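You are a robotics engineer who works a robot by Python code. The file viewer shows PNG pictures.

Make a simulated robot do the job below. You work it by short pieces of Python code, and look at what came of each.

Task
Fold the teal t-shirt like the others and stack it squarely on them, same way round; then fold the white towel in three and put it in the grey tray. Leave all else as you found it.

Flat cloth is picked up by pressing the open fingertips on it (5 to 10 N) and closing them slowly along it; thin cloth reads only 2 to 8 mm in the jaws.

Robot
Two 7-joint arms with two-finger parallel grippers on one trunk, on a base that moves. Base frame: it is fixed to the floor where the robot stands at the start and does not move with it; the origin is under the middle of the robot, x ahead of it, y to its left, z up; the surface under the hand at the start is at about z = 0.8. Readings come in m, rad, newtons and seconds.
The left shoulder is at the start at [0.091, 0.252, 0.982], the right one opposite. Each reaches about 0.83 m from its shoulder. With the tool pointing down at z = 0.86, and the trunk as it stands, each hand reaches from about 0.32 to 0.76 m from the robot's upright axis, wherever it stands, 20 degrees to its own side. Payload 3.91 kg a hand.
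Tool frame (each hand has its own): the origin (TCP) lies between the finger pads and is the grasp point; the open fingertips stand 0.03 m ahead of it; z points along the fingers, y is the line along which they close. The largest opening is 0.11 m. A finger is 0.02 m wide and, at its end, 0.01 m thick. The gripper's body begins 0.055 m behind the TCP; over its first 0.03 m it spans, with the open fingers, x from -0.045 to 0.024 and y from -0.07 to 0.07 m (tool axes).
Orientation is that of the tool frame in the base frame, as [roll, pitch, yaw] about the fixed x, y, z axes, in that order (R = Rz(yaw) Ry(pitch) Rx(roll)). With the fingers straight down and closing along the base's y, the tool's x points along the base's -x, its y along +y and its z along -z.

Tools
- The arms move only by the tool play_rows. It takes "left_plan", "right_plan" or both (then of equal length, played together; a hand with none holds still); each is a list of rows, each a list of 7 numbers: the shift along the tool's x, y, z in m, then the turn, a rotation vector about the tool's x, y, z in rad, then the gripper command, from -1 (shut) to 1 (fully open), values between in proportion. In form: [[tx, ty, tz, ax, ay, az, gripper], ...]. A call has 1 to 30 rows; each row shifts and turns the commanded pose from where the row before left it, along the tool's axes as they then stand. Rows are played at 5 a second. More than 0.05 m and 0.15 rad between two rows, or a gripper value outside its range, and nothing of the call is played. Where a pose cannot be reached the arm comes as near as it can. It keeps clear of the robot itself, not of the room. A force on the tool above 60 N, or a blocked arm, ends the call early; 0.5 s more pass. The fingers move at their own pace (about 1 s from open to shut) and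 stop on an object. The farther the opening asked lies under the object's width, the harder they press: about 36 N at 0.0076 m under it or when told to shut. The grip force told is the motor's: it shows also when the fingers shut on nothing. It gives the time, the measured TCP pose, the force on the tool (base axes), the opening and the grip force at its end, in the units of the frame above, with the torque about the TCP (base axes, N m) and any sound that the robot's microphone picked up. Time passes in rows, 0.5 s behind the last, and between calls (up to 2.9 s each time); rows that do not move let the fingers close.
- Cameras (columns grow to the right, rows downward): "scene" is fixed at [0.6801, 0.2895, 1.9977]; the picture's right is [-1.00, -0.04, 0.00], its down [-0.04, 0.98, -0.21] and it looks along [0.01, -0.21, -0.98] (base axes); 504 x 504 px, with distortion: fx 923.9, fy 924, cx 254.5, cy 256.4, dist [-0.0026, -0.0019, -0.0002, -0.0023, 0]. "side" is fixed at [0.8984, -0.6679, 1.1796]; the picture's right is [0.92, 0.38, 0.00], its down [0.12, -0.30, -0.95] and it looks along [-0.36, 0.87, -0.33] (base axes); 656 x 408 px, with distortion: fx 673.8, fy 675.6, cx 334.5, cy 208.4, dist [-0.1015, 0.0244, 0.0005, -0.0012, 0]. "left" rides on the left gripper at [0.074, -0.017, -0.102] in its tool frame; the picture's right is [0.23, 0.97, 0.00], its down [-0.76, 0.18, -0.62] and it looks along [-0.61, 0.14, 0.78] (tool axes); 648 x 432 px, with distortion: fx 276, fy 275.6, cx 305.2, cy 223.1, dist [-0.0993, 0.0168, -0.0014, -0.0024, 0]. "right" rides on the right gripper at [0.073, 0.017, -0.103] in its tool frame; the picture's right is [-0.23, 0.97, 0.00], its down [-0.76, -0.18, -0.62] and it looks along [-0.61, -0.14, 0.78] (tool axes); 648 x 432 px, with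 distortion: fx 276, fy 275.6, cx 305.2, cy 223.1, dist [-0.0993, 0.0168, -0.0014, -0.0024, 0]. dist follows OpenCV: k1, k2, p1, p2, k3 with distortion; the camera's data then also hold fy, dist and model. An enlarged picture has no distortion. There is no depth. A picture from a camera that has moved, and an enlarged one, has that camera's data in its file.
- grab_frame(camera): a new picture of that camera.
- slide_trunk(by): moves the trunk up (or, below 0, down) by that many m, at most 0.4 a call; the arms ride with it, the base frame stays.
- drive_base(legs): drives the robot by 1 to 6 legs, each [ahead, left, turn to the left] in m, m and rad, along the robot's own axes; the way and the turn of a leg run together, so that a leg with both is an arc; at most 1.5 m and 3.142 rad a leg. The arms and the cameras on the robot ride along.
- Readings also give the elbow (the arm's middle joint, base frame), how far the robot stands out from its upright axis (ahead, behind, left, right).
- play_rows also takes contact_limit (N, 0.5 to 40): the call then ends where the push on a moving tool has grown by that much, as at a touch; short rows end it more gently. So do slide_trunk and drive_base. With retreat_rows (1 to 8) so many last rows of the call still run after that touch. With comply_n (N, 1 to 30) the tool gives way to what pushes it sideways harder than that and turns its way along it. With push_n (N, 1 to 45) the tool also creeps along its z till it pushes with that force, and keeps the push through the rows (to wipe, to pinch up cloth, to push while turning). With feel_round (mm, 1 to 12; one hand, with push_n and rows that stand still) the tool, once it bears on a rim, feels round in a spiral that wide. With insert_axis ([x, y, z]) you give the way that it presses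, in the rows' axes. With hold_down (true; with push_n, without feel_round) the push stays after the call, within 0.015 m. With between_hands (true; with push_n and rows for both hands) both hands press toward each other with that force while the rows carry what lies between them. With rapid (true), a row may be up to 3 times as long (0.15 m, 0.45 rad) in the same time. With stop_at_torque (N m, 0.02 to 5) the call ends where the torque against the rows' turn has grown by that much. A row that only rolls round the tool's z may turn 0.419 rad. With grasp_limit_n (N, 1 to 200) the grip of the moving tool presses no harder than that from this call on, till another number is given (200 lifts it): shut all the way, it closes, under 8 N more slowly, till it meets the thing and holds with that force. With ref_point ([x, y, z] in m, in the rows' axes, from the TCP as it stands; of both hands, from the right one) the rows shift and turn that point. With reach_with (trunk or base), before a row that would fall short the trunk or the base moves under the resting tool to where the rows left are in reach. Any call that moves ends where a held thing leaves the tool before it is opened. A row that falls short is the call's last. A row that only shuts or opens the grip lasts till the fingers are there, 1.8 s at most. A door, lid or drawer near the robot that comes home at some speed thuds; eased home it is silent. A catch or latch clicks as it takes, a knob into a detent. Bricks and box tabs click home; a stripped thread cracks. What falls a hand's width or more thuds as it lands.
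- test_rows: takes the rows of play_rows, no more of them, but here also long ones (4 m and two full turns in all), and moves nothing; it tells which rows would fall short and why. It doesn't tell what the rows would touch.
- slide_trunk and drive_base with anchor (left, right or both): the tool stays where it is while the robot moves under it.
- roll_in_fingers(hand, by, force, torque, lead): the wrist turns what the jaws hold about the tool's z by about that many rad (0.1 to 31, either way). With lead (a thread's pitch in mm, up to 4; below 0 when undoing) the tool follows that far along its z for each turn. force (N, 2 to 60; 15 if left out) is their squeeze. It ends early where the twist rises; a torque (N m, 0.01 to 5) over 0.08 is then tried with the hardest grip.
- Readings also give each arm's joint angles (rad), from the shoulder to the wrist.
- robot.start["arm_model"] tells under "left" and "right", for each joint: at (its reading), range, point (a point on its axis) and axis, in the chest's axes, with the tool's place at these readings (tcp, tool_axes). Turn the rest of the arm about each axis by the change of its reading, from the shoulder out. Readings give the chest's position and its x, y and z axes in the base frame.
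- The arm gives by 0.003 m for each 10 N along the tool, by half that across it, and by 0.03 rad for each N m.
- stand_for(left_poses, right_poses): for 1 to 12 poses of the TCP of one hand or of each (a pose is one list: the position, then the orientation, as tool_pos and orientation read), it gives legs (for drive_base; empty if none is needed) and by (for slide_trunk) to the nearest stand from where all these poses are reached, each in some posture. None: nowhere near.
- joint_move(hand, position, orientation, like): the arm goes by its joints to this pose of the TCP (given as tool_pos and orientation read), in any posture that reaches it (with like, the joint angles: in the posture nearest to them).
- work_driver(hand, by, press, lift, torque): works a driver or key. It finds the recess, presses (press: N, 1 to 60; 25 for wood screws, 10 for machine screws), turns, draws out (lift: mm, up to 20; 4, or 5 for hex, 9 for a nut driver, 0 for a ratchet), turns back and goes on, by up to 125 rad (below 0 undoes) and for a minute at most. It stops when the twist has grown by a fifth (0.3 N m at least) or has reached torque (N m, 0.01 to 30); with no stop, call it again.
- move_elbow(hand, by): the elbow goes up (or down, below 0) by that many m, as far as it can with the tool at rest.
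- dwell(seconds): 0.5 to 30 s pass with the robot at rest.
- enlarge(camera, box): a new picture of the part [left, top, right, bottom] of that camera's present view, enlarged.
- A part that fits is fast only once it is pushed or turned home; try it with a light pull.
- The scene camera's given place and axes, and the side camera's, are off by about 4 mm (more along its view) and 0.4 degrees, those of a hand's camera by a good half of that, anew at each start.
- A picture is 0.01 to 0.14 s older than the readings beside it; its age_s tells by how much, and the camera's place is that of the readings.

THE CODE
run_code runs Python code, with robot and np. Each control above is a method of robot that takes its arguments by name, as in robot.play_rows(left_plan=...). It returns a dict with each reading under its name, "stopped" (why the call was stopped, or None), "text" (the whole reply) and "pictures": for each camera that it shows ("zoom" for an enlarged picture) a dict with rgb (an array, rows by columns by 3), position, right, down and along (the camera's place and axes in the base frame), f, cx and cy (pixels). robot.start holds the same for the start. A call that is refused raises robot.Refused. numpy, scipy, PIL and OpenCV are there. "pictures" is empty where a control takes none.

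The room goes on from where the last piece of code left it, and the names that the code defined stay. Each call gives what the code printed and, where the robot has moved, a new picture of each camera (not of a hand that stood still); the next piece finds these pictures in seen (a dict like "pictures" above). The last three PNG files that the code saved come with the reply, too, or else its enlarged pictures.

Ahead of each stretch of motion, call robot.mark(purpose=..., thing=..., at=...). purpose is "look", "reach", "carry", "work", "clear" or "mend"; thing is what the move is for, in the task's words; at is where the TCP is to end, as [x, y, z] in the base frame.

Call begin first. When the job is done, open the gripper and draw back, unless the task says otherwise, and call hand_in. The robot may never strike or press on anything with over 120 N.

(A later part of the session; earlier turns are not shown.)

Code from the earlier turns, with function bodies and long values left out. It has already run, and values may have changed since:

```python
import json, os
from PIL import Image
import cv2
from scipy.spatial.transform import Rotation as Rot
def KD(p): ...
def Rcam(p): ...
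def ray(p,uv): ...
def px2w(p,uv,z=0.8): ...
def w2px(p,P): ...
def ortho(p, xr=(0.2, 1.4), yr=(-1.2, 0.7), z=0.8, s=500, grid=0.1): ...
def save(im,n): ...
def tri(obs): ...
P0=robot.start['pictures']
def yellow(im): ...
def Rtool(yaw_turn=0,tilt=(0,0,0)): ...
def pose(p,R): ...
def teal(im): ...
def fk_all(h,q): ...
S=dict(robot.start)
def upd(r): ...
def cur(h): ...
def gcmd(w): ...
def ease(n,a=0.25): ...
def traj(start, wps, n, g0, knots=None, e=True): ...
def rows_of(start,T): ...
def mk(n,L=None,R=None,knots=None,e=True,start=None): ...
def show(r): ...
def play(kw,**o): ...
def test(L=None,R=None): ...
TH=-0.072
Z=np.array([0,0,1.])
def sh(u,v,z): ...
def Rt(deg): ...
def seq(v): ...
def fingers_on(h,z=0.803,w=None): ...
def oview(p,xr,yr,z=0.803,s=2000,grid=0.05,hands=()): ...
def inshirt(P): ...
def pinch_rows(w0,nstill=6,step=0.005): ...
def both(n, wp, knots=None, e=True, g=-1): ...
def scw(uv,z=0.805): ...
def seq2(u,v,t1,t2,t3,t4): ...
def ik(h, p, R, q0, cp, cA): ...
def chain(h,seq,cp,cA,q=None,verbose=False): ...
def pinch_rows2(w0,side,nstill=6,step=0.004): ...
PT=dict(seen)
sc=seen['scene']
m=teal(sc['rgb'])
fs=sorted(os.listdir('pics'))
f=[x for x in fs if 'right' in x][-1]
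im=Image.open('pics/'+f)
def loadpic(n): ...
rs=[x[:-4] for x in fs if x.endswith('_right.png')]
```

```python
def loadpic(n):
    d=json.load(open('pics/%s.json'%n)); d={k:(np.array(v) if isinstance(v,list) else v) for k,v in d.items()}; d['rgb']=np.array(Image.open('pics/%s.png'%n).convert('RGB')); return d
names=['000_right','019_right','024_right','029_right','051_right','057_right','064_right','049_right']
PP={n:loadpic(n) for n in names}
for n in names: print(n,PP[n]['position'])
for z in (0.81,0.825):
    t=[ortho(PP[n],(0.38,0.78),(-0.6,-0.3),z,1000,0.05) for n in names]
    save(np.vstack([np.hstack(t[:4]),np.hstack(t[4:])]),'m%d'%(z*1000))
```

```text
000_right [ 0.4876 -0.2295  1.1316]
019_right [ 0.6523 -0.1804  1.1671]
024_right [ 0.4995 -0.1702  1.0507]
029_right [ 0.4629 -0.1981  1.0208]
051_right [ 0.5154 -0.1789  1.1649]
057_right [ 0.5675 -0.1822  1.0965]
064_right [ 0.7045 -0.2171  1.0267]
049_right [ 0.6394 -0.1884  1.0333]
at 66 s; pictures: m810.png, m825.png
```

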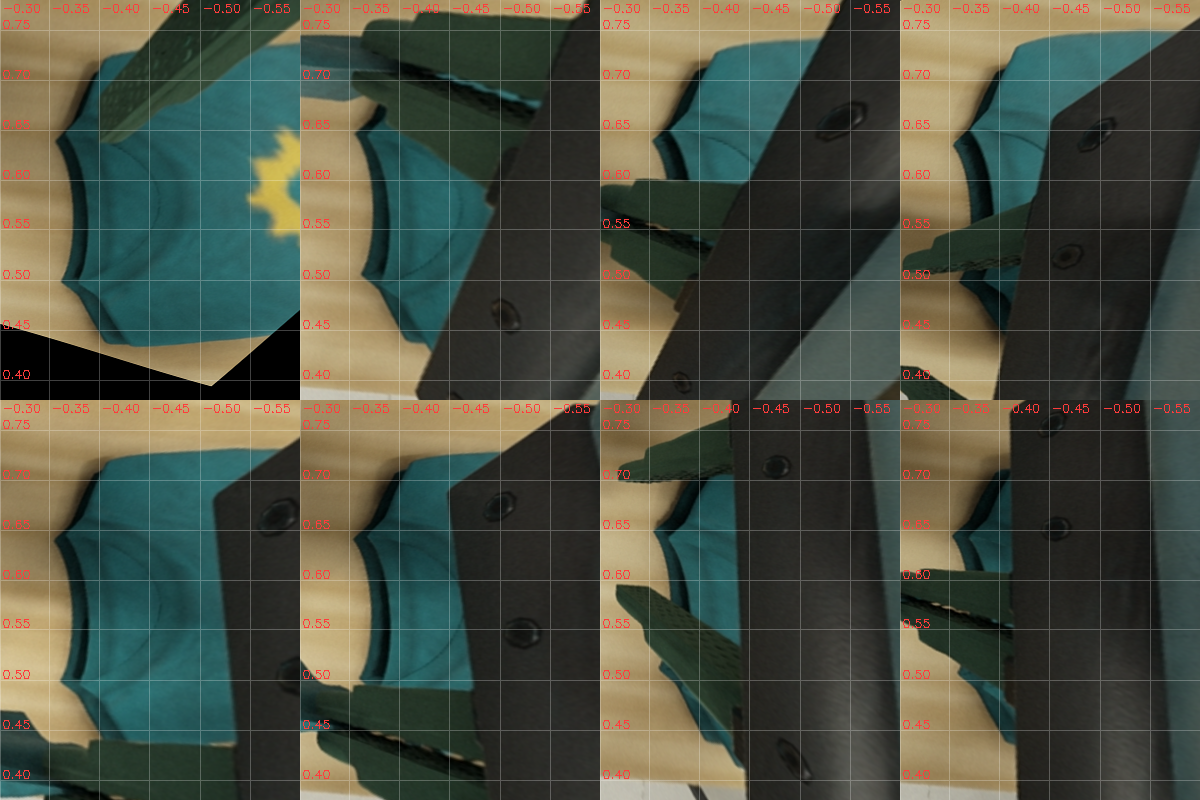

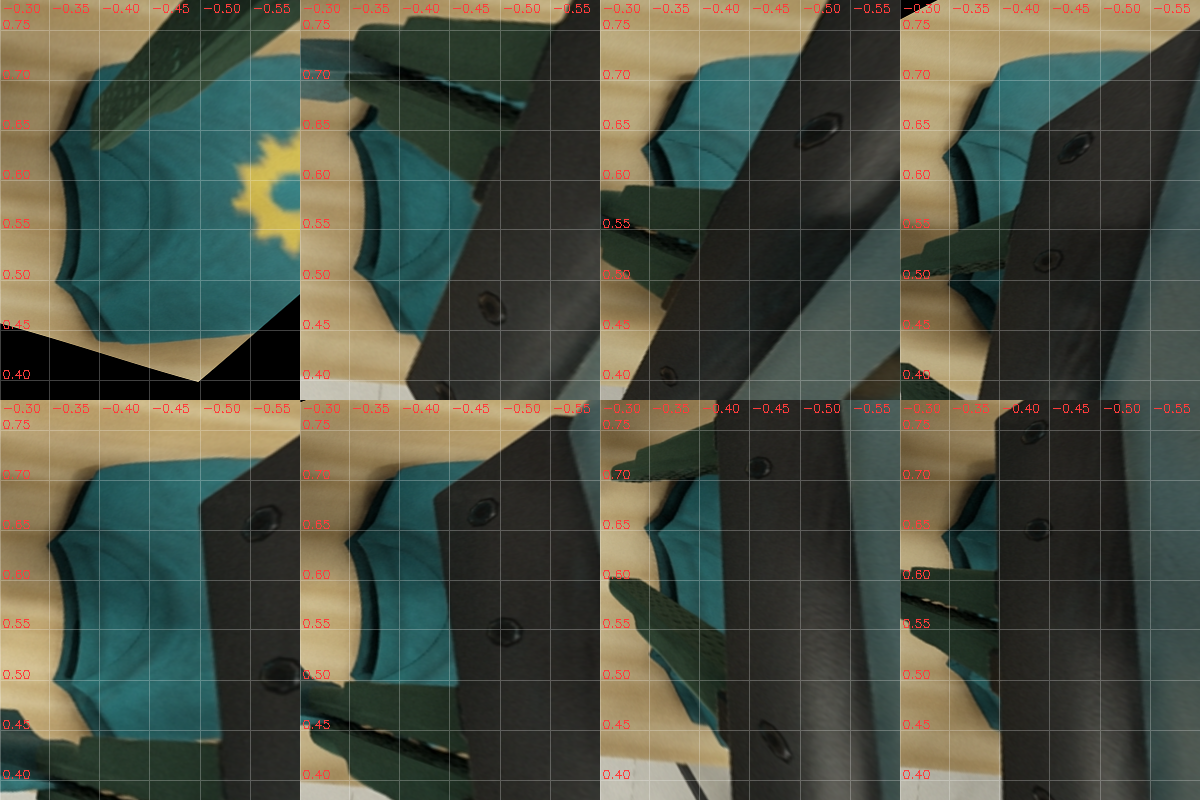

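```python
def frame(th): return np.array([np.cos(th),np.sin(th),0]),np.array([-np.sin(th),np.cos(th),0])
def Rh(th,deg):   # fingers close along the frame's v axis and lean toward +v
    u,v=frame(th); return Rtool(th,np.radians(deg)*u)
print(Rh(0.07,25).apply([0,0,1]))
def chest_at(bx,by,th,tr):
    x=np.interp(tr,[0,0.1,0.25],[0.0755,0.058,0.02]); z=np.interp(tr,[0,0.1,0.25],[0.9945,1.0867,1.23]); p=np.radians(np.interp(tr,[0,0.1,0.25],[36.7,31.4,20]))
    Rz=Rot.from_euler('z',th); A=(Rz*Rot.from_euler('y',p)).as_matrix().T
    return np.array([bx,by,0])+Rz.apply([x,0,z]),A
def wrists(seq,b,h):
    cp,cA=chest_at(*b); s=cp+cA.T@np.array([0.02,0.252*(1 if h=='left' else -1),0])
    return [round(float(np.linalg.norm(p-0.19*R.apply([0,0,1])-s)),3) for p,R,_ in seq]
TS=0.07; U2,V2=frame(TS)
lay=[((0.567,-0.35,1.20),5),((0.575,-0.46,1.10),15),((0.584,-0.58,0.985),22),((0.592,-0.70,0.885),25)]
def layseq(side): return [(np.array(p)+side*0.1*U2,Rh(TS,t),-1) for p,t in lay]
def pickseq(side): return [(sh(-0.231+side*0.1,0.328,z),Rh(TH,0),-1) for z in (0.84,1.0,1.2)]
for far in('left','right'):
    near='right' if far=='left' else 'left'; res=[]
    for bx in (0.05,0.1,0.15,0.2):
        for by in np.arange(-1.0,-0.1,0.05):
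            for th in np.radians(np.arange(-60,61,10)):
                b=(bx,by,th,0.25); d=wrists(layseq(1),b,far)+wrists(layseq(-1),b,near)
                res.append((min(0.64-max(d),min(d)-0.257),np.round(b,2).tolist(),d))
    res.sort(key=lambda x:-x[0]); print(far,'far')
    for bx in (0.1,0.15,0.2):
        for x in [x for x in res if x[1][0]==bx][:3]: print('  ',round(x[0],3),x[1],x[2])
for far in(1,-1):
    print(robot.stand_for(left_poses=[pose(p,R) for p,R,_ in layseq(far)],right_poses=[pose(p,R) for p,R,_ in layseq(-far)])['text'])
```

```text
[-0.02955912  0.42158327 -0.90630779]
left far
   0.018 [0.1, -0.45, -0.87, 0.25] [0.39, 0.409, 0.498, 0.616, 0.622, 0.564, 0.561, 0.607]
   0.01 [0.1, -0.5, -0.7, 0.25] [0.412, 0.427, 0.509, 0.622, 0.63, 0.553, 0.529, 0.56]
   -0.001 [0.1, -0.55, -0.52, 0.25] [0.441, 0.449, 0.523, 0.63, 0.641, 0.547, 0.503, 0.518]
   0.054 [0.15, -0.45, -0.87, 0.25] [0.345, 0.366, 0.462, 0.586, 0.58, 0.516, 0.511, 0.561]
   0.049 [0.15, -0.5, -0.7, 0.25] [0.367, 0.382, 0.471, 0.591, 0.591, 0.507, 0.479, 0.513]
   0.042 [0.15, -0.45, -1.05, 0.25] [0.326, 0.33, 0.42, 0.544, 0.592, 0.539, 0.544, 0.598]
   0.066 [0.2, -0.55, -0.52, 0.25] [0.35, 0.358, 0.445, 0.565, 0.574, 0.464, 0.408, 0.424]
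   0.066 [0.2, -0.5, -0.7, 0.25] [0.323, 0.339, 0.435, 0.562, 0.554, 0.462, 0.43, 0.466]
   0.054 [0.2, -0.55, -0.7, 0.25] [0.323, 0.316, 0.401, 0.523, 0.586, 0.486, 0.44, 0.461]
right far
   -0.009 [0.1, -0.8, 1.05, 0.25] [0.649, 0.522, 0.435, 0.414, 0.649, 0.594, 0.592, 0.636]
   -0.01 [0.1, -0.75, 1.05, 0.25] [0.608, 0.485, 0.408, 0.402, 0.63, 0.585, 0.595, 0.65]
   -0.011 [0.1, -0.75, 0.87, 0.25] [0.651, 0.527, 0.445, 0.428, 0.591, 0.552, 0.57, 0.633]
   0.036 [0.15, -0.75, 1.05, 0.25] [0.583, 0.452, 0.366, 0.358, 0.585, 0.536, 0.546, 0.604]
   0.03 [0.15, -0.7, 0.87, 0.25] [0.584, 0.457, 0.377, 0.374, 0.531, 0.501, 0.533, 0.61]
   0.02 [0.15, -0.65, 0.7, 0.25] [0.587, 0.466, 0.393, 0.395, 0.484, 0.472, 0.527, 0.62]
   0.072 [0.2, -0.7, 0.87, 0.25] [0.56, 0.425, 0.336, 0.33, 0.486, 0.451, 0.485, 0.568]
   0.059 [0.2, -0.75, 1.05, 0.25] [0.56, 0.421, 0.326, 0.316, 0.541, 0.487, 0.497, 0.559]
   0.058 [0.2, -0.65, 0.7, 0.25] [0.561, 0.431, 0.35, 0.351, 0.438, 0.424, 0.482, 0.582]
legs: None
by: None
legs: None
by: None
at 66 s; pictures: scene, side
```

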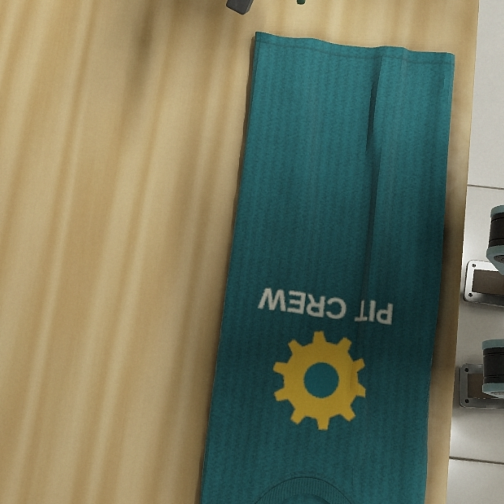

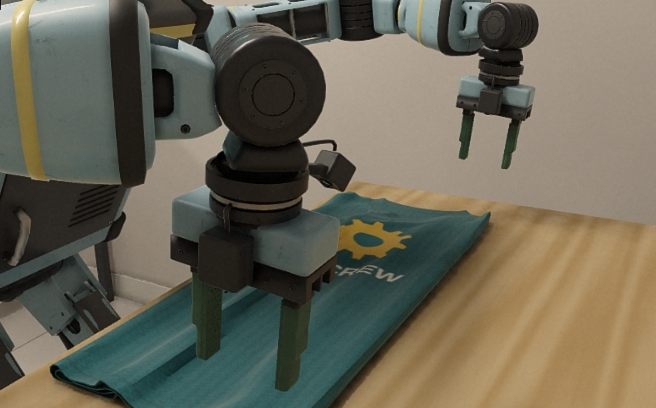

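```python
def Rh(th,deg,flip=True):   # fingers close along the frame's v axis and lean toward +v; flip: camera on the far side
    u,v=frame(th); return Rtool(th+(np.pi if flip else 0),np.radians(deg)*u)
g8=gcmd(0.076)
for flip in (True,False):
    def ps(side): return [(sh(-0.231+side*0.1,0.328+side*0.12,0.93),Rtool(TH-(2.6 if flip else 0.5)),g8)]+[(sh(-0.231+side*0.1,0.328,z),Rh(TH,0,flip),-1) for z in (0.88,0.84,0.95,1.03,1.08)]
    print(flip); test(ps(1),ps(-1))
    cp=np.array(S['chest position']); cA=np.array(S['chest axes'])
    chain('left',ps(1)[:5:2],cp,cA,verbose=True); chain('right',ps(-1)[:5:2],cp,cA,verbose=True)
```

```text
True
every row is in reach
[ 2.34  0.65 -1.75  1.67  1.74 -1.51 -1.6 ]
[ 2.17  0.33 -1.79  1.52  1.63 -1.37 -1.97]
[ 2.44  0.32 -1.62  1.43  1.87 -1.67 -2.03]
[ 2.46  0.4  -1.74  2.23 -1.34  1.36  1.24]
[ 2.29 -0.01 -1.86  1.91 -1.5   1.24  1.88]
[ 2.55  0.05 -1.52  1.82 -1.14  1.54  1.77]
False
every row is in reach
[ 2.43  0.63 -1.88  1.67  1.81 -1.43  0.48]
[ 2.27  0.3  -1.93  1.52  1.74 -1.27  1.16]
[ 2.54  0.31 -1.76  1.43  1.97 -1.58  1.08]
[ 2.31  0.41 -1.6   2.23 -1.4   1.5  -0.83]
[ 2.15  0.02 -1.74  1.91 -1.59  1.4  -1.25]
[ 2.43  0.04 -1.41  1.82 -1.23  1.66 -1.32]
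at 66 s; pictures: scene, side
```

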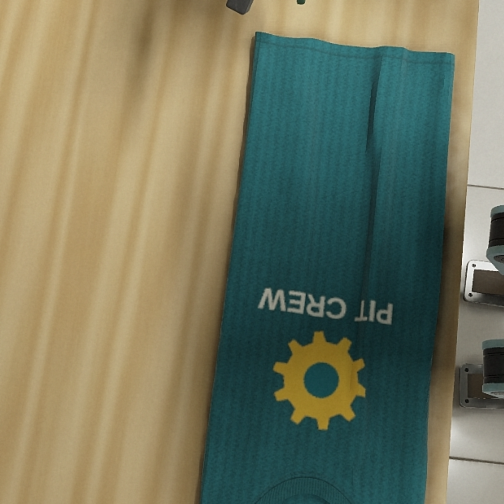

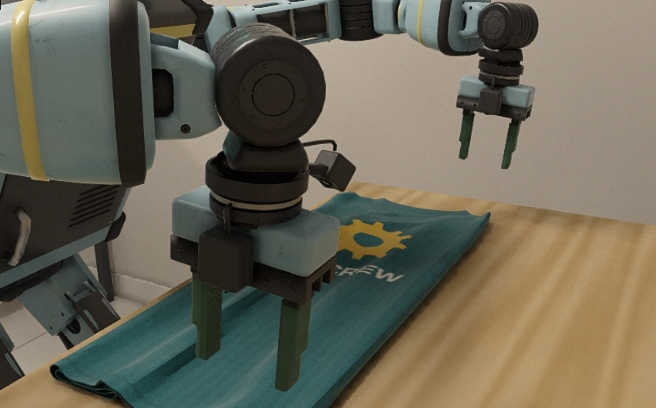

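```python
uF,uN,vH=-0.134,-0.328,0.328
robot.mark(purpose='reach',thing='teal t-shirt',at=list(sh(uF,vH,0.84)))
L=[(sh(uF+0.01,vH+0.13,0.925),Rtool(TH-2.55),g8),(sh(uF,vH,0.875),Rh(TH,0),g8)]
R=[(sh(uN+0.05,vH-0.13,0.925),Rtool(TH-2.55),g8),(sh(uN,vH,0.875),Rh(TH,0),g8)]
kw=mk(16,L,R,knots=np.array([0,0.6,1]))
t=robot.test_rows(**kw)['text']; print(t)
if 'every row' in t: r=play(kw)
```

```text
every row is in reach
t 70.1 stopped None base [0.1311, 0.0288, -0.068]
  left [0.6756, 0.0597, 0.8735] [3.141, 0.003, -0.07] F [0.2, 0.0, 0.5] open 0.0751 0.1 q [2.236, 0.339, -1.777, 1.534, 1.693, -1.41, -1.969]
  right [0.4821, 0.0746, 0.8749] [3.14, 0.002, -0.077] F [-0.3, 0.1, 0.5] open 0.0767 0.0 q [2.356, 0.003, -1.805, 1.904, -1.412, 1.278, 1.857]
  > left joints allow a turn about the tool's z of: [1.047, -5.061]
  > right joints allow a turn about the tool's z of: [1.222, -4.887]
at 70 s; pictures: scene, right, left, side
```

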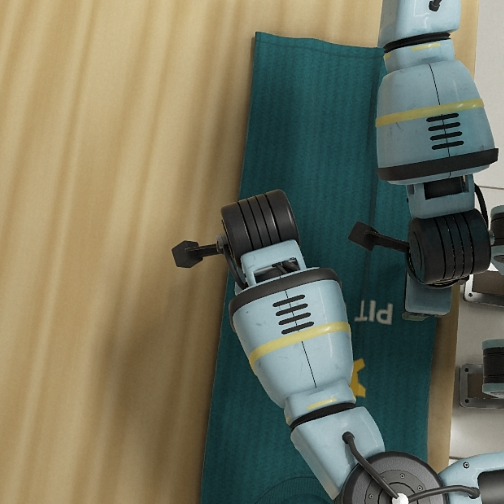

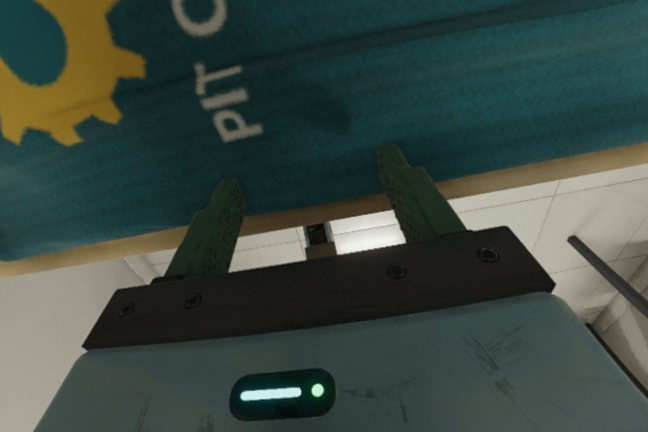

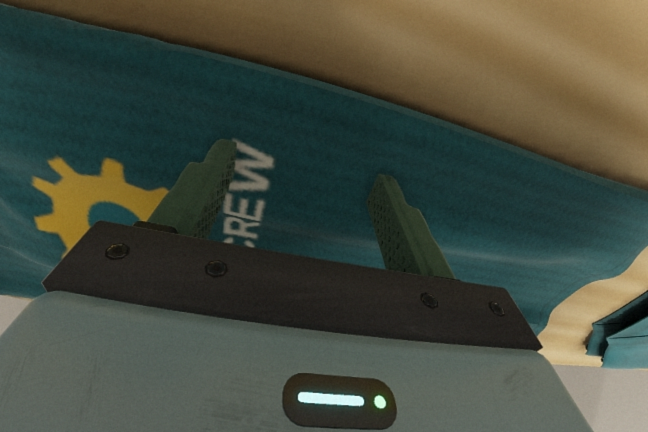

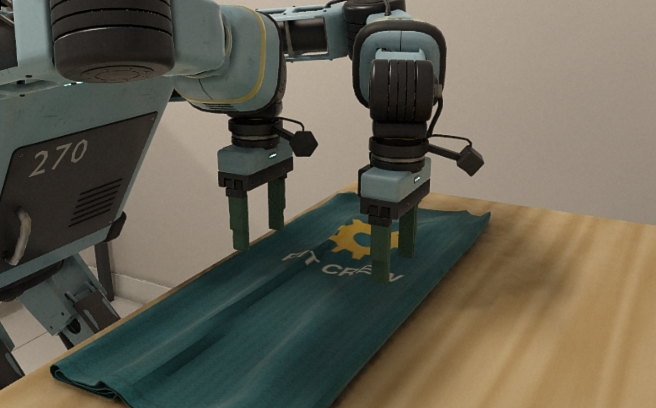

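```python
P3=dict(seen)
r=robot.enlarge(camera='left',box=[560,270,648,380]); zl=r['pictures']['zoom']; save(zl['rgb'],'zl'); P3['zl']=zl
save(oview(seen['left'],(0.58,0.78),(-0.06,0.2),z=0.811,s=2500,hands=['left']),'a')
save(oview(seen['right'],(0.40,0.60),(-0.06,0.2),z=0.809,s=2500,hands=['right']),'b')
print(inshirt(px2w(seen['left'],[(274,160),(266,192),(330,80)],0.811)).tolist())
print(inshirt(px2w(seen['right'],[(261,130),(247,92),(320,205)],0.809)).tolist())
```

```text
[[-0.1421, 0.3468], [-0.1676, 0.3483], [-0.0872, 0.3248]]
[[-0.3071, 0.3516], [-0.2835, 0.3522], [-0.3714, 0.3275]]
at 70 s; pictures: zl.png, a.png, b.png
```

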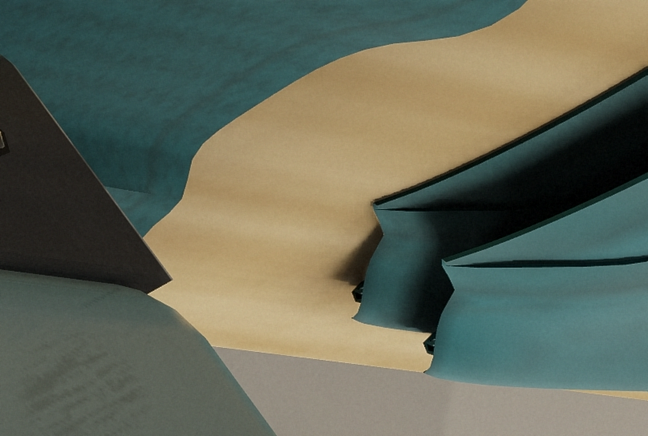

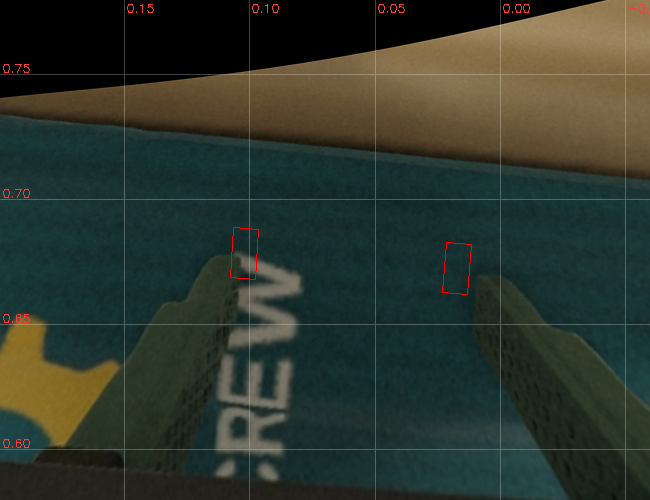

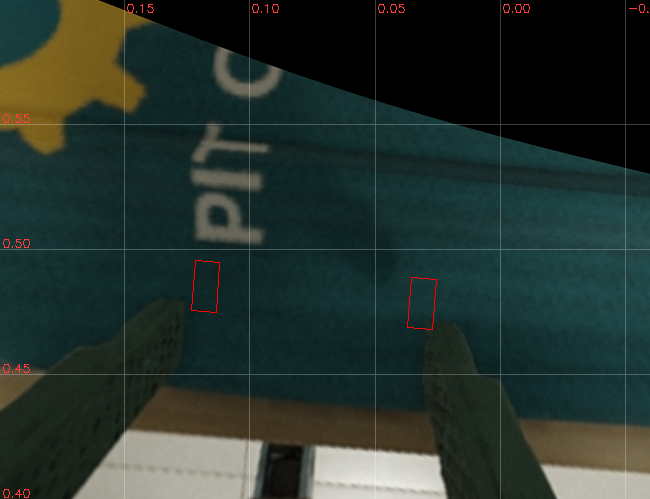

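```python
print(tri([(P3['zl'],(374,203)),(P0['right'],(184,64)),(PT['right'],(376,159))]))
print(tri([(P3['zl'],(445,263)),(P0['right'],(169,68)),(PT['right'],(380,171))]))
print(tri([(P3['zl'],(426,373)),(P0['right'],(96,19))]),tri([(P3['zl'],(353,318)),(P0['right'],(116,14))]))
uF,uN,vF,vN=-0.130,-0.328,0.325,0.329
r=play(mk(3,L=[(sh(uF,vF,0.851),Rh(TH,0),g8)],R=[(sh(uN,vN,0.846),Rh(TH,0),g8)]))
robot.mark(purpose='work',thing='teal t-shirt',at=list(sh(uF,vF,0.84)))
ws=[0.076]*6+list(np.arange(0.071,0.0159,-0.005))+[0.008,0,0,0,0]
pr=[[0,0,0,0,0,0,gcmd(w)] for w in ws]; print(len(pr))
r=play({'left_plan':pr,'right_plan':pr},push_n=9)
```

```text
(array([ 0.49959388, -0.36520615,  0.80217195]), [array([-6.7,  0.7]), array([-0.7,  1.3]), array([ 0.3, -0.2])])
(array([ 0.50000738, -0.37282916,  0.82361684]), [array([-2.2, -0.5]), array([0.6, 3.3]), array([-2. , -0.1])])
(array([ 0.44054529, -0.41344411,  0.83540086]), [array([-6.6,  0. ]), array([-0.2,  2.1])]) (array([ 0.43940126, -0.40361769,  0.81530894]), [array([-4.8,  0.2]), array([-0.2,  1.6])])
t 71.2 stopped None base [0.1311, 0.0288, -0.068]
  left [0.6792, 0.0573, 0.8514] [3.141, -0.005, -0.068] F [0.2, 0.0, 0.2] open 0.0751 0.1 q [2.196, 0.326, -1.791, 1.513, 1.653, -1.381, -1.97]
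  right [0.4818, 0.0736, 0.846] [-3.142, 0.002, -0.075] F [0.0, -0.3, 0.4] open 0.0767 0.1 q [2.309, -0.009, -1.855, 1.899, -1.473, 1.241, 1.869]
  > left joints allow a turn about the tool's z of: [0.873, -5.061]
  > right joints allow a turn about the tool's z of: [1.222, -4.887]
23
t 76.1 stopped None base [0.1311, 0.0288, -0.068]
  left [0.6788, 0.0574, 0.839] [-3.138, -0.005, -0.07] F [-0.2, 1.2, 8.9] open 0.0073 27.8 q [2.169, 0.323, -1.792, 1.506, 1.628, -1.372, -1.969]
  right [0.4815, 0.0748, 0.8337] [-3.138, -0.004, -0.066] F [-0.2, 0.5, 8.4] open 0.0076 32.0 q [2.286, -0.014, -1.874, 1.895, -1.506, 1.225, 1.871]
  > left joints allow a turn about the tool's z of: [0.873, -5.236]
  > right joints allow a turn about the tool's z of: [1.047, -4.887]
at 76 s; pictures: scene, right, left, side
```

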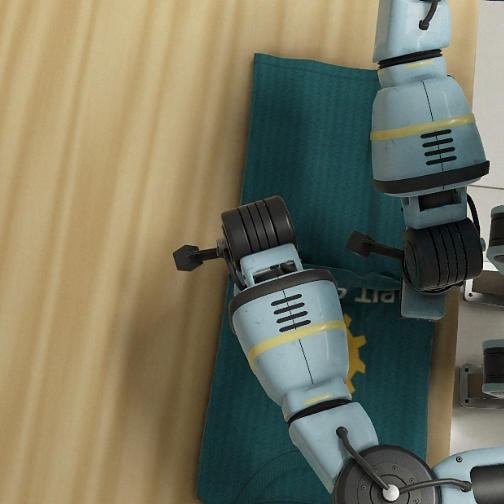

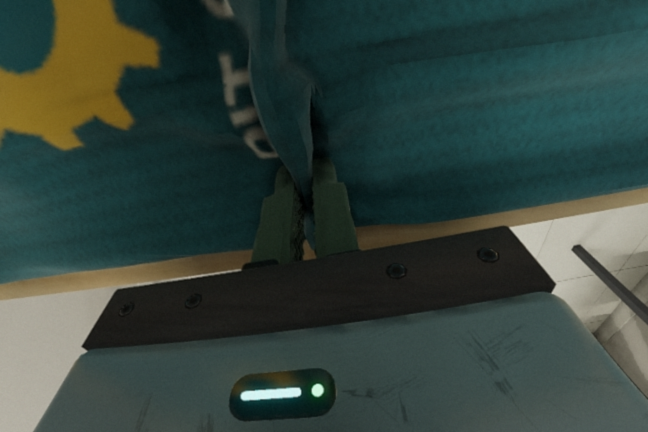

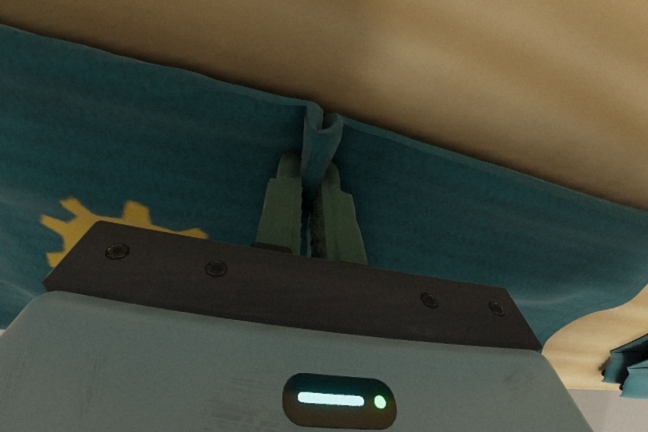

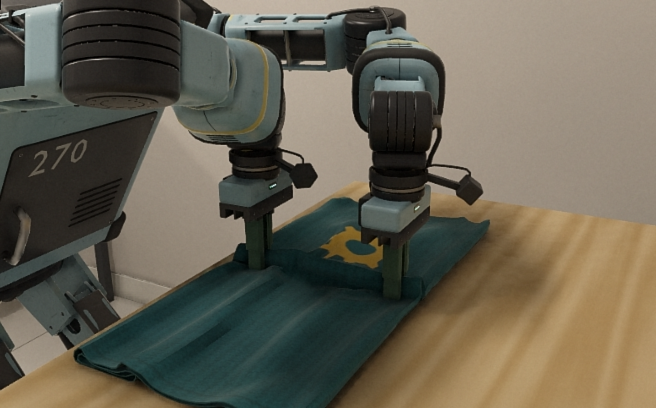

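```python
robot.mark(purpose='work',thing='teal t-shirt',at=list(sh(uF,vF,1.2)))
uF,uN=-0.128,-0.330
r=play(mk(11,L=[(sh(uF,vF,0.85),Rh(TH,0),-1),(sh(uF,vF+0.002,1.005),Rh(TH,0),-1)],R=[(sh(uN,vN,0.845),Rh(TH,0),-1),(sh(uN,vN-0.002,1.0),Rh(TH,0),-1)]))
```

```text
t 78.9 stopped None base [0.1311, 0.0288, -0.068]
  left [0.6813, 0.0578, 1.0008] [-3.138, 0.005, -0.07] F [0.0, -0.3, -0.8] open 0.007 26.4 q [2.405, 0.316, -1.641, 1.438, 1.84, -1.632, -2.025]
  right [0.4805, 0.0721, 0.9971] [3.138, 0.005, -0.075] F [0.0, 0.0, -0.5] open 0.0076 31.1 q [2.513, 0.052, -1.574, 1.854, -1.182, 1.482, 1.787]
  > left joints allow a turn about the tool's z of: [0.873, -5.411]
  > right joints allow a turn about the tool's z of: [1.396, -4.887]
at 79 s; pictures: scene, right, left, side
```

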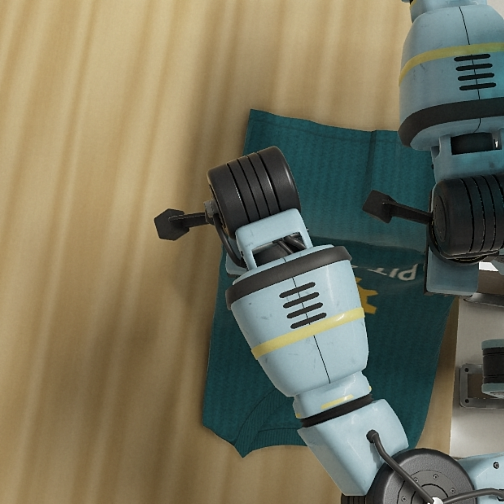

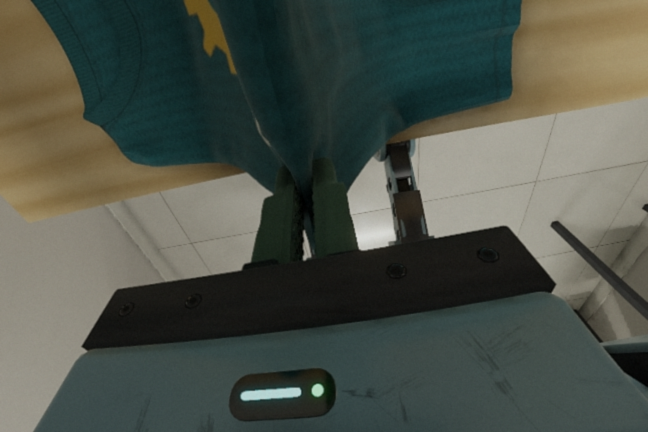

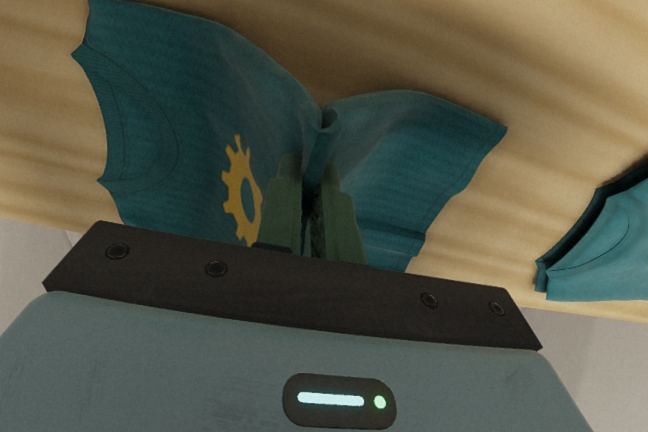

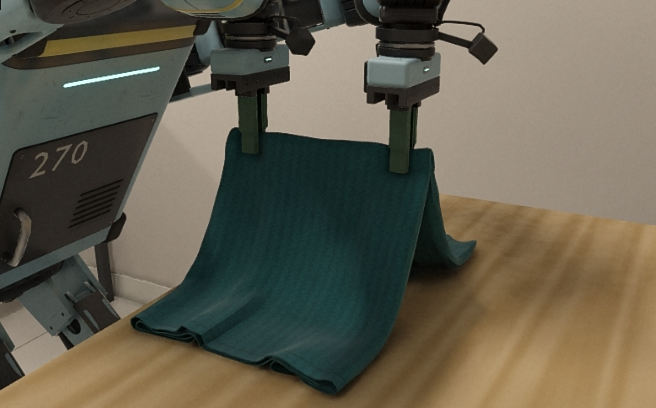

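```python
P4=dict(seen)
r=upd(robot.slide_trunk(by=0.165)); show(r); print(S['chest position'],S['chest axes'],S['trunk travel left (down, up)'],S['left_elbow'],S['right_elbow'])
for c in ('scene','side','left','right'):
    pass
```

```text
t 81.7 stopped None base [0.1311, 0.0288, -0.068]
  left [0.683, 0.0579, 1.1618] [3.142, 0.005, -0.074] F [-0.1, -0.9, -0.4] open 0.007 26.7 q [1.707, 0.154, -1.168, 1.096, 1.361, -1.913, -2.244]
  right [0.482, 0.0719, 1.1595] [-3.138, 0.004, -0.073] F [-0.5, -0.1, -1.1] open 0.0076 31.4 q [2.068, 0.063, -1.625, 1.684, -1.239, 1.499, 1.606]
[0.1235, 0.0311, 1.2559] [[0.9845, -0.0676, -0.1617], [0.0685, 0.9977, -0.0001], [0.1613, -0.011, 0.9868]] [-0.505, 0.009] [0.494, 0.2818, 1.2559] [0.4409, -0.2351, 1.361]
at 82 s; pictures: scene, right, left, side
```

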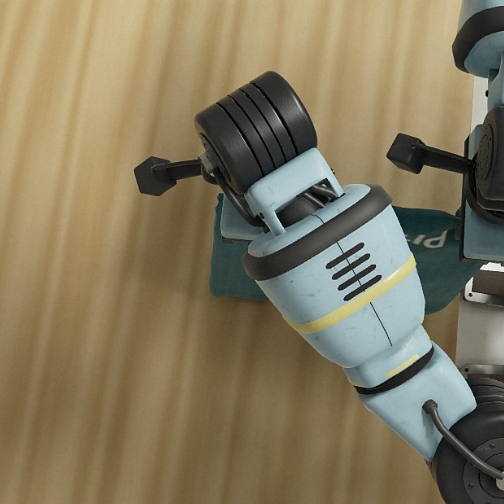

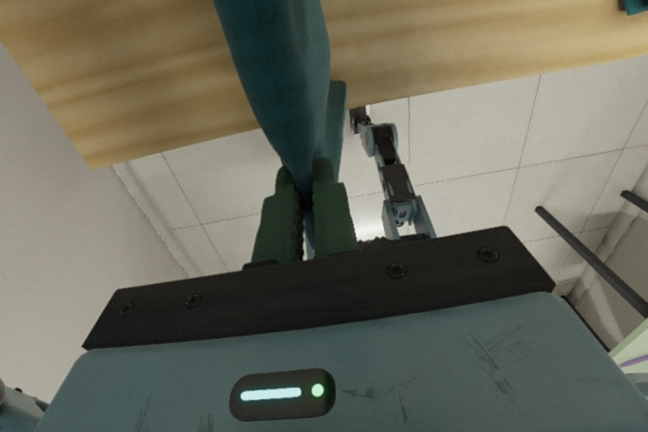

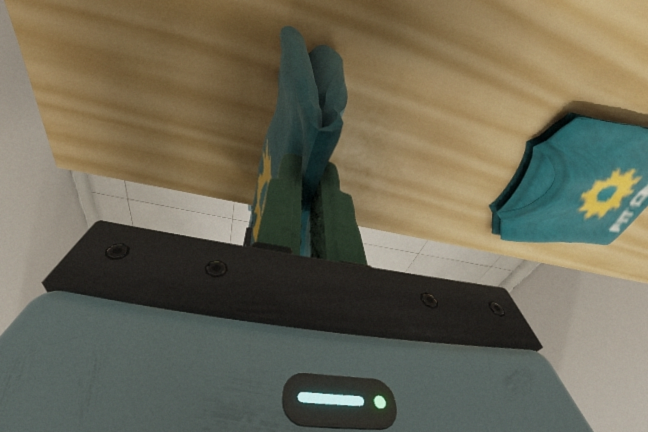

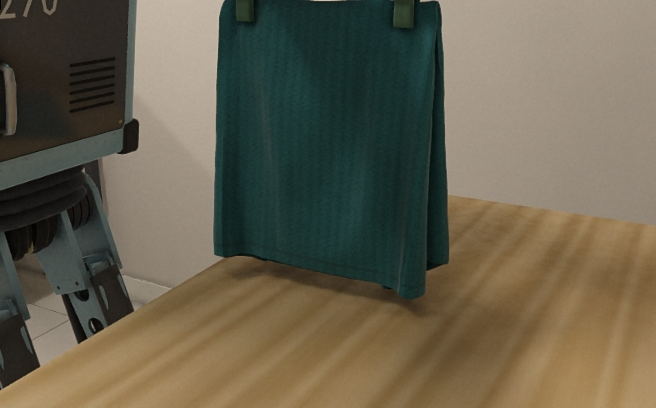

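```python
P5=dict(seen)
r=robot.enlarge(camera='left',box=[470,90,648,260]); zl=r['pictures']['zoom']; save(zl['rgb'],'zl'); P5['zl']=zl
t=[ortho(p,(0.38,0.80),(-0.80,-0.3),0.835,1200,0.05) for p in (P0['right'],zl)]
save(np.hstack(t),'m')
def gearc(p,box,z):
    im=p['rgb']; y=yellow(im); mm=np.zeros_like(y); mm[box[1]:box[3],box[0]:box[2]]=1
    o=ortho(dict(p,rgb=np.dstack([(y&mm)*255]*3).astype(np.uint8)),(0.4,0.8),(-0.8,-0.4),z,1000,0)[...,0]>127
    r_,c_=np.where(o); return round(0.8-(r_.mean()+.5)/1000,4),round(-0.4-(c_.mean()+.5)/1000,4),o.sum()
for z in (0.82,0.83,0.84,0.85): print(z,gearc(P0['right'],(0,130,120,240),z),gearc(P5['left'],(570,160,648,225),z))
```

```text
0.82 (np.float64(0.5886), np.float64(-0.6017), np.int64(5996)) (np.float64(0.5791), np.float64(-0.6168), np.int64(5363))
0.83 (np.float64(0.5854), np.float64(-0.5898), np.int64(5624)) (np.float64(0.583), np.float64(-0.6015), np.int64(5113))
0.84 (np.float64(0.582), np.float64(-0.5779), np.int64(5262)) (np.float64(0.587), np.float64(-0.5859), np.int64(4891))
0.85 (np.float64(0.5789), np.float64(-0.5659), np.int64(4900)) (np.float64(0.5909), np.float64(-0.5706), np.int64(4650))
at 83 s; pictures: zl.png, m.png
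```

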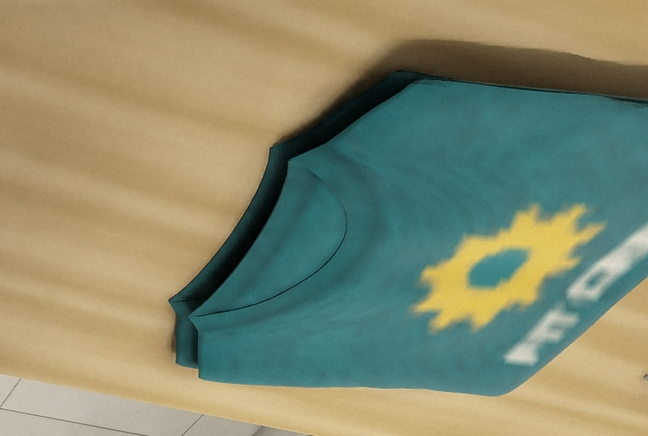

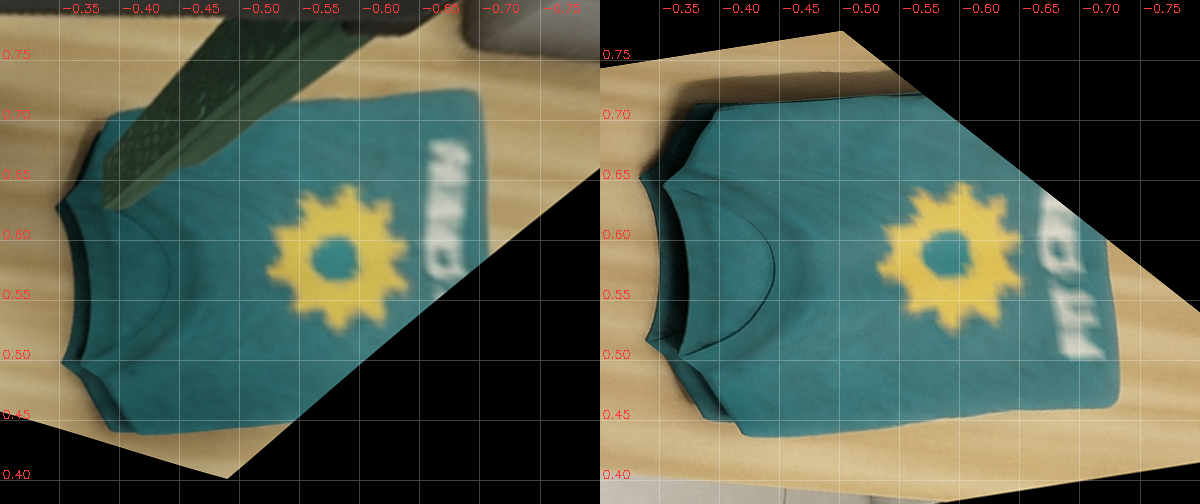

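```python
def chest_at(bx,by,th,tr):
    k=[0,0.1,0.2,0.265]
    x=np.interp(tr,k,[0.0755,0.058,0.028,-0.0077]); z=np.interp(tr,k,[0.9945,1.0867,1.183,1.256]); p=np.radians(np.interp(tr,k,[36.7,31.4,21,9.3]))
    Rz=Rot.from_euler('z',th); A=(Rz*Rot.from_euler('y',p)).as_matrix().T
    return np.array([bx,by,0])+Rz.apply([x,0,z]),A
TS=0.072; U2,V2=frame(TS); FE=np.array([0.594,-0.714,0])
def st(u,v,z): return FE+u*U2+v*V2+z*Z
lay=[(0.365,1.20,10),(0.27,1.115,17),(0.18,1.03,21),(0.09,0.945,24),(0.01,0.885,25)]
def layseq(side,ls=lay): return [(st(side*0.101,v,z),Rh(TS,t),-1) for v,z,t in ls]
def segd(a,b,c,d):
    t=np.linspace(0,1,12)[:,None]; A=a+(b-a)*t; B=c+(d-c)*t; return np.linalg.norm(A[:,None]-B[None],axis=2).min()
def evalstand(b,ls=lay):
    cp,cA=chest_at(*b); out=[]; ql=np.array(S['left_joint angles']); qr=np.array(S['right_joint angles'])
    for wl,wr in zip(layseq(1,ls),layseq(-1,ls)):
        ql,el,al=ik('left',wl[0],wl[1],ql,cp,cA); qr,er,ar=ik('right',wr[0],wr[1],qr,cp,cA)
        tl,_,pl=fk_all('left',ql); tr_,_,pr_=fk_all('right',qr)
        d=min(segd(pl[3],pl[5],pr_[3],pr_[5]),segd(pl[3],pl[5],pr_[5],tr_),segd(pl[5],tl,pr_[3],pr_[5]))
        out.append((int(1000*el+100*al),int(1000*er+100*ar),round(float(d),2),round(float(ql[3]),1),round(float(qr[1]),2)))
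    return out
import time; t0=time.time()
for b in [(0.18,-0.58,-0.07,0.265),(0.18,-0.62,-0.07,0.265),(0.18,-0.55,-0.3,0.265),(0.18,-0.5,-0.45,0.265),(0.2,-0.55,-0.3,0.2),(0.15,-0.45,-0.07,0.265),(0.15,-0.68,-0.07,0.15)]:
    print(b,evalstand(b))
print(time.time()-t0)
p=seen['side']
for uv in [(137,150),(120,270),(134,5)]:
    d=ray(p,[uv])[0]; o=p['position']; print(uv,[np.round(o+d*(y-o[1])/d[1],3) for y in (-0.1,0,0.1,0.16)])
```

```text
(0.18, -0.58, -0.07, 0.265) [(0, 3, 0.16, 1.6, -0.37), (0, 0, 0.18, 1.6, -0.04), (0, 0, 0.18, 1.3, 0.22), (0, 0, 0.17, 0.7, 0.48), (45, 0, 0.17, 0.5, 0.67)]
(0.18, -0.62, -0.07, 0.265) [(0, 34, 0.18, 1.6, -0.37), (0, 0, 0.17, 1.6, -0.17), (0, 0, 0.18, 1.4, 0.09), (0, 0, 0.18, 0.9, 0.34), (22, 0, 0.16, 0.4, 0.52)]
(0.18, -0.55, -0.3, 0.265) [(0, 28, 0.2, 1.9, -0.37), (0, 0, 0.19, 1.8, -0.17), (0, 0, 0.2, 1.5, 0.08), (0, 0, 0.19, 1.0, 0.3), (17, 0, 0.17, 0.3, 0.48)]
(0.18, -0.5, -0.45, 0.265) [(0, 19, 0.21, 2.0, -0.37), (0, 0, 0.2, 1.8, -0.15), (0, 0, 0.2, 1.5, 0.08), (0, 0, 0.2, 1.0, 0.29), (19, 0, 0.17, 0.2, 0.44)]
(0.2, -0.55, -0.3, 0.2) [(0, 22, 0.2, 1.9, -0.37), (0, 0, 0.2, 1.9, -0.17), (0, 0, 0.2, 1.7, 0.02), (0, 0, 0.2, 1.4, 0.16), (0, 0, 0.2, 0.9, 0.36)]
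(0.15, -0.45, -0.07, 0.265) [(0, 0, 0.17, 1.3, 0.01), (0, 0, 0.17, 1.1, 0.36), (6, 0, 0.15, 0.5, 0.67), (76, 0, 0.17, 0.6, 0.92), (140, 0, 0.2, 0.7, 1.05)]
(0.15, -0.68, -0.07, 0.15) [(0, 86, 0.19, 1.5, -0.37), (0, 0, 0.16, 1.6, -0.34), (0, 0, 0.18, 1.6, -0.09), (0, 0, 0.19, 1.4, 0.08), (0, 0, 0.18, 1.0, 0.21)]
1.7137198448181152
(137, 150) [array([ 0.432, -0.1  ,  1.004]), array([0.35 , 0.   , 0.973]), array([0.268, 0.1  , 0.942]), array([0.218, 0.16 , 0.924])]
(120, 270) [array([ 0.39 , -0.1  ,  0.855]), array([0.3  , 0.   , 0.798]), array([0.21 , 0.1  , 0.741]), array([0.157, 0.16 , 0.707])]
(134, 5) [array([ 0.444, -0.1  ,  1.156]), array([ 0.364, -0.   ,  1.152]), array([0.284, 0.1  , 1.147]), array([0.236, 0.16 , 1.145])]
at 83 s; pictures: none, as the robot has not moved
```

```python
r=robot.enlarge(camera='left',box=[230,10,400,180]); z1=r['pictures']['zoom']; save(z1['rgb'],'z1')
r=robot.enlarge(camera='side',box=[200,160,470,330]); z2=r['pictures']['zoom']; save(z2['rgb'],'z2')
r=robot.enlarge(camera='scene',box=[190,170,340,320]); z3=r['pictures']['zoom']; save(z3['rgb'],'z3')
for n,o in {'hem far':[(seen['side'],(412,298)),(seen['left'],(327,46))],'hem far b':[(seen['side'],(425,292)),(seen['scene'],(219,194))],'collar far':[(seen['side'],(448,262)),(seen['left'],(289,27))],'hem near':[(seen['side'],(217,255)),(seen['right'],(346,83))]}.items():
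    X,res=tri(o); print(n,inshirt(X[None]),X[2].round(3),res)
```

```text
hem far [[-0.0911  0.3024]] 0.82 [array([6.4, 1. ]), array([0.2, 5.9])]
hem far b [[-0.0638  0.2411]] 0.862 [array([-0.6, -0. ]), array([-0.5,  0.1])]
collar far [[-0.0731  0.3595]] 0.849 [array([1.1, 0.1]), array([0.1, 1.1])]
hem near [[-0.3527  0.2701]] 0.839 [array([2.5, 0.4]), array([1.5, 1.8])]
at 83 s; pictures: z1.png, z2.png, z3.png
```

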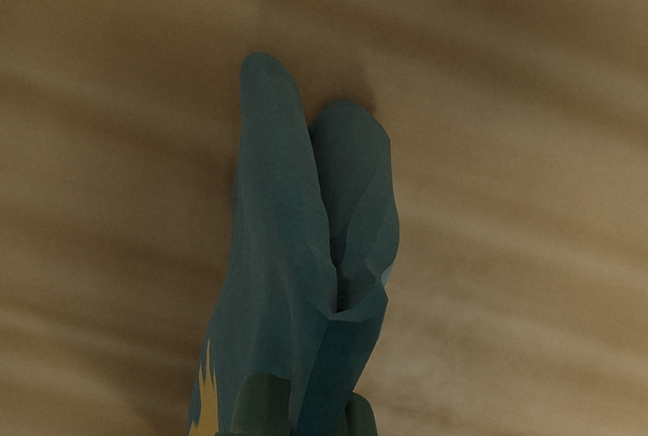

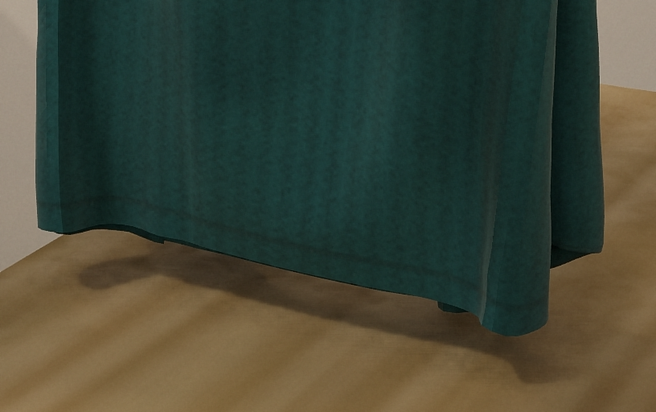

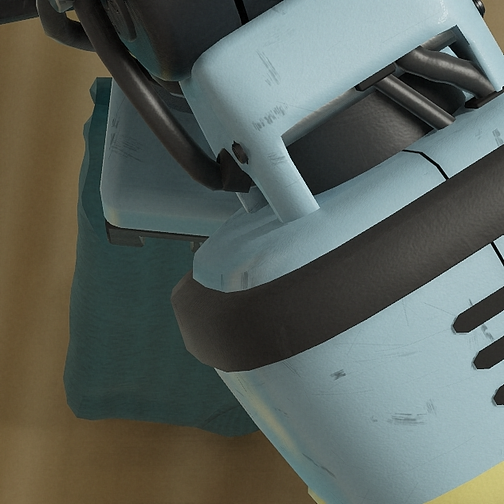

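```python
lay1=[(0.43,1.18,3),(0.385,1.155,8),(0.32,1.11,12),(0.26,1.065,15)]
lay2=[(0.26,1.065,15),(0.18,1.0,20),(0.09,0.935,24),(0.01,0.885,25)]
for b in [(0.18,-0.36,-0.07,0.265),(0.18,-0.39,-0.07,0.265),(0.18,-0.33,-0.2,0.265),(0.17,-0.42,0.0,0.265),(0.18,-0.40,0.07,0.265)]:
    print(b,evalstand(b,lay1))
for b in [(0.19,-0.68,-0.07,0.265),(0.19,-0.64,-0.2,0.265),(0.2,-0.66,-0.2,0.265),(0.18,-0.65,-0.07,0.18),(0.17,-0.63,-0.15,0.18),(0.19,-0.61,-0.35,0.265)]:
    print(b,evalstand(b,lay2))
```

```text
(0.18, -0.36, -0.07, 0.265) [(0, 0, 0.19, 1.5, 0.02), (0, 0, 0.19, 1.4, 0.2), (0, 0, 0.19, 1.2, 0.44), (0, 0, 0.18, 0.8, 0.67)]
(0.18, -0.39, -0.07, 0.265) [(0, 0, 0.18, 1.6, -0.07), (0, 0, 0.19, 1.5, 0.11), (0, 0, 0.19, 1.3, 0.35), (0, 0, 0.18, 1.0, 0.57)]
(0.18, -0.33, -0.2, 0.265) [(0, 0, 0.19, 1.6, -0.0), (0, 0, 0.2, 1.5, 0.18), (0, 0, 0.19, 1.3, 0.42), (0, 0, 0.19, 0.9, 0.63)]
(0.17, -0.42, 0.0, 0.265) [(0, 0, 0.17, 1.5, -0.1), (0, 0, 0.18, 1.4, 0.08), (0, 0, 0.18, 1.2, 0.32), (0, 0, 0.17, 1.0, 0.54)]
(0.18, -0.4, 0.07, 0.265) [(0, 0, 0.17, 1.4, 0.02), (0, 0, 0.17, 1.3, 0.2), (0, 0, 0.17, 1.1, 0.44), (0, 0, 0.17, 0.8, 0.68)]
(0.19, -0.68, -0.07, 0.265) [(0, 0, 0.17, 1.7, -0.33), (0, 0, 0.18, 1.5, -0.07), (0, 0, 0.18, 1.2, 0.21), (0, 0, 0.17, 0.7, 0.42)]
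(0.19, -0.64, -0.2, 0.265) [(0, 0, 0.18, 1.8, -0.33), (0, 0, 0.19, 1.6, -0.06), (0, 0, 0.19, 1.3, 0.21), (0, 0, 0.18, 0.7, 0.42)]
(0.2, -0.66, -0.2, 0.265) [(0, 2, 0.18, 1.9, -0.37), (0, 0, 0.19, 1.7, -0.1), (0, 0, 0.19, 1.4, 0.2), (0, 0, 0.18, 0.9, 0.42)]
(0.18, -0.65, -0.07, 0.18) [(0, 0, 0.18, 1.8, -0.25), (0, 0, 0.19, 1.7, 0.03), (0, 0, 0.19, 1.4, 0.35), (0, 0, 0.19, 1.0, 0.62)]
(0.17, -0.63, -0.15, 0.18) [(0, 0, 0.19, 1.8, -0.26), (0, 0, 0.19, 1.7, 0.02), (0, 0, 0.19, 1.4, 0.33), (0, 0, 0.19, 1.0, 0.59)]
(0.19, -0.61, -0.35, 0.265) [(0, 0, 0.19, 1.9, -0.36), (0, 0, 0.2, 1.7, -0.1), (0, 0, 0.2, 1.4, 0.17), (0, 0, 0.19, 0.9, 0.36)]
at 83 s; pictures: none, as the robot has not moved
```

```python
def base(): return np.array(S['robot x, y, heading'],float)
def leg_to(x,y,th):
    b=base(); d=Rot.from_euler('z',-b[2]).apply([x-b[0],y-b[1],0]); return [float(d[0]),float(d[1]),float(th-b[2])]
def via_base(p,R,bt):   # pose now that becomes (p,R) once the base stands at bt
    b=base(); D=Rot.from_euler('z',b[2]-bt[2])
    return np.array([b[0],b[1],0])+D.apply(np.array(p)-[bt[0],bt[1],0]),D*R
A=(0.175,-0.37,-0.068)
def pair(ls): return ([(st(0.101,v,z+0.003),Rh(TS,t),-1) for v,z,t in ls],[(st(-0.101,v,z),Rh(TS,t),-1) for v,z,t in ls])
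L,R=pair([(0.435,1.18,3)])
L=[(*via_base(L[0][0],L[0][1],A),-1)]; R=[(*via_base(R[0][0],R[0][1],A),-1)]
robot.mark(purpose='carry',thing='teal t-shirt',at=list(st(0.101,0.435,1.183)))
kw=mk(7,L,R); t=robot.test_rows(**kw)['text']; print(t)
if 'every row' in t:
    r=play(kw)
    r=upd(robot.drive_base(legs=[leg_to(*A)])); show(r)
```

```text
every row is in reach
t 85.0 stopped None base [0.1311, 0.0287, -0.068]
  left [0.6182, 0.1259, 1.1858] [-3.091, -0.005, 0.071] F [0.0, -0.2, -0.8] open 0.007 26.8 q [1.955, 0.464, -1.515, 1.538, 1.742, -1.775, -1.911]
  right [0.4163, 0.1124, 1.1816] [-3.097, -0.002, 0.066] F [0.1, -0.1, -0.3] open 0.0076 31.0 q [2.114, -0.026, -1.536, 1.768, -1.201, 1.477, 1.656]
  > left joints allow a turn about the tool's z of: [1.047, -5.236]
  > right joints allow a turn about the tool's z of: [1.571, -4.712]
t 89.5 stopped None base [0.1727, -0.3654, -0.069]
  left [0.6607, -0.2711, 1.186] [-3.091, -0.005, 0.071] F [0.3, 0.0, -0.3] open 0.007 26.9 q [1.955, 0.464, -1.515, 1.538, 1.742, -1.775, -1.911]
  right [0.4589, -0.2847, 1.1816] [-3.098, -0.002, 0.066] F [-0.3, 0.3, -0.5] open 0.0076 31.3 q [2.114, -0.026, -1.536, 1.768, -1.201, 1.477, 1.656]
at 90 s; pictures: scene, right, left, side
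```

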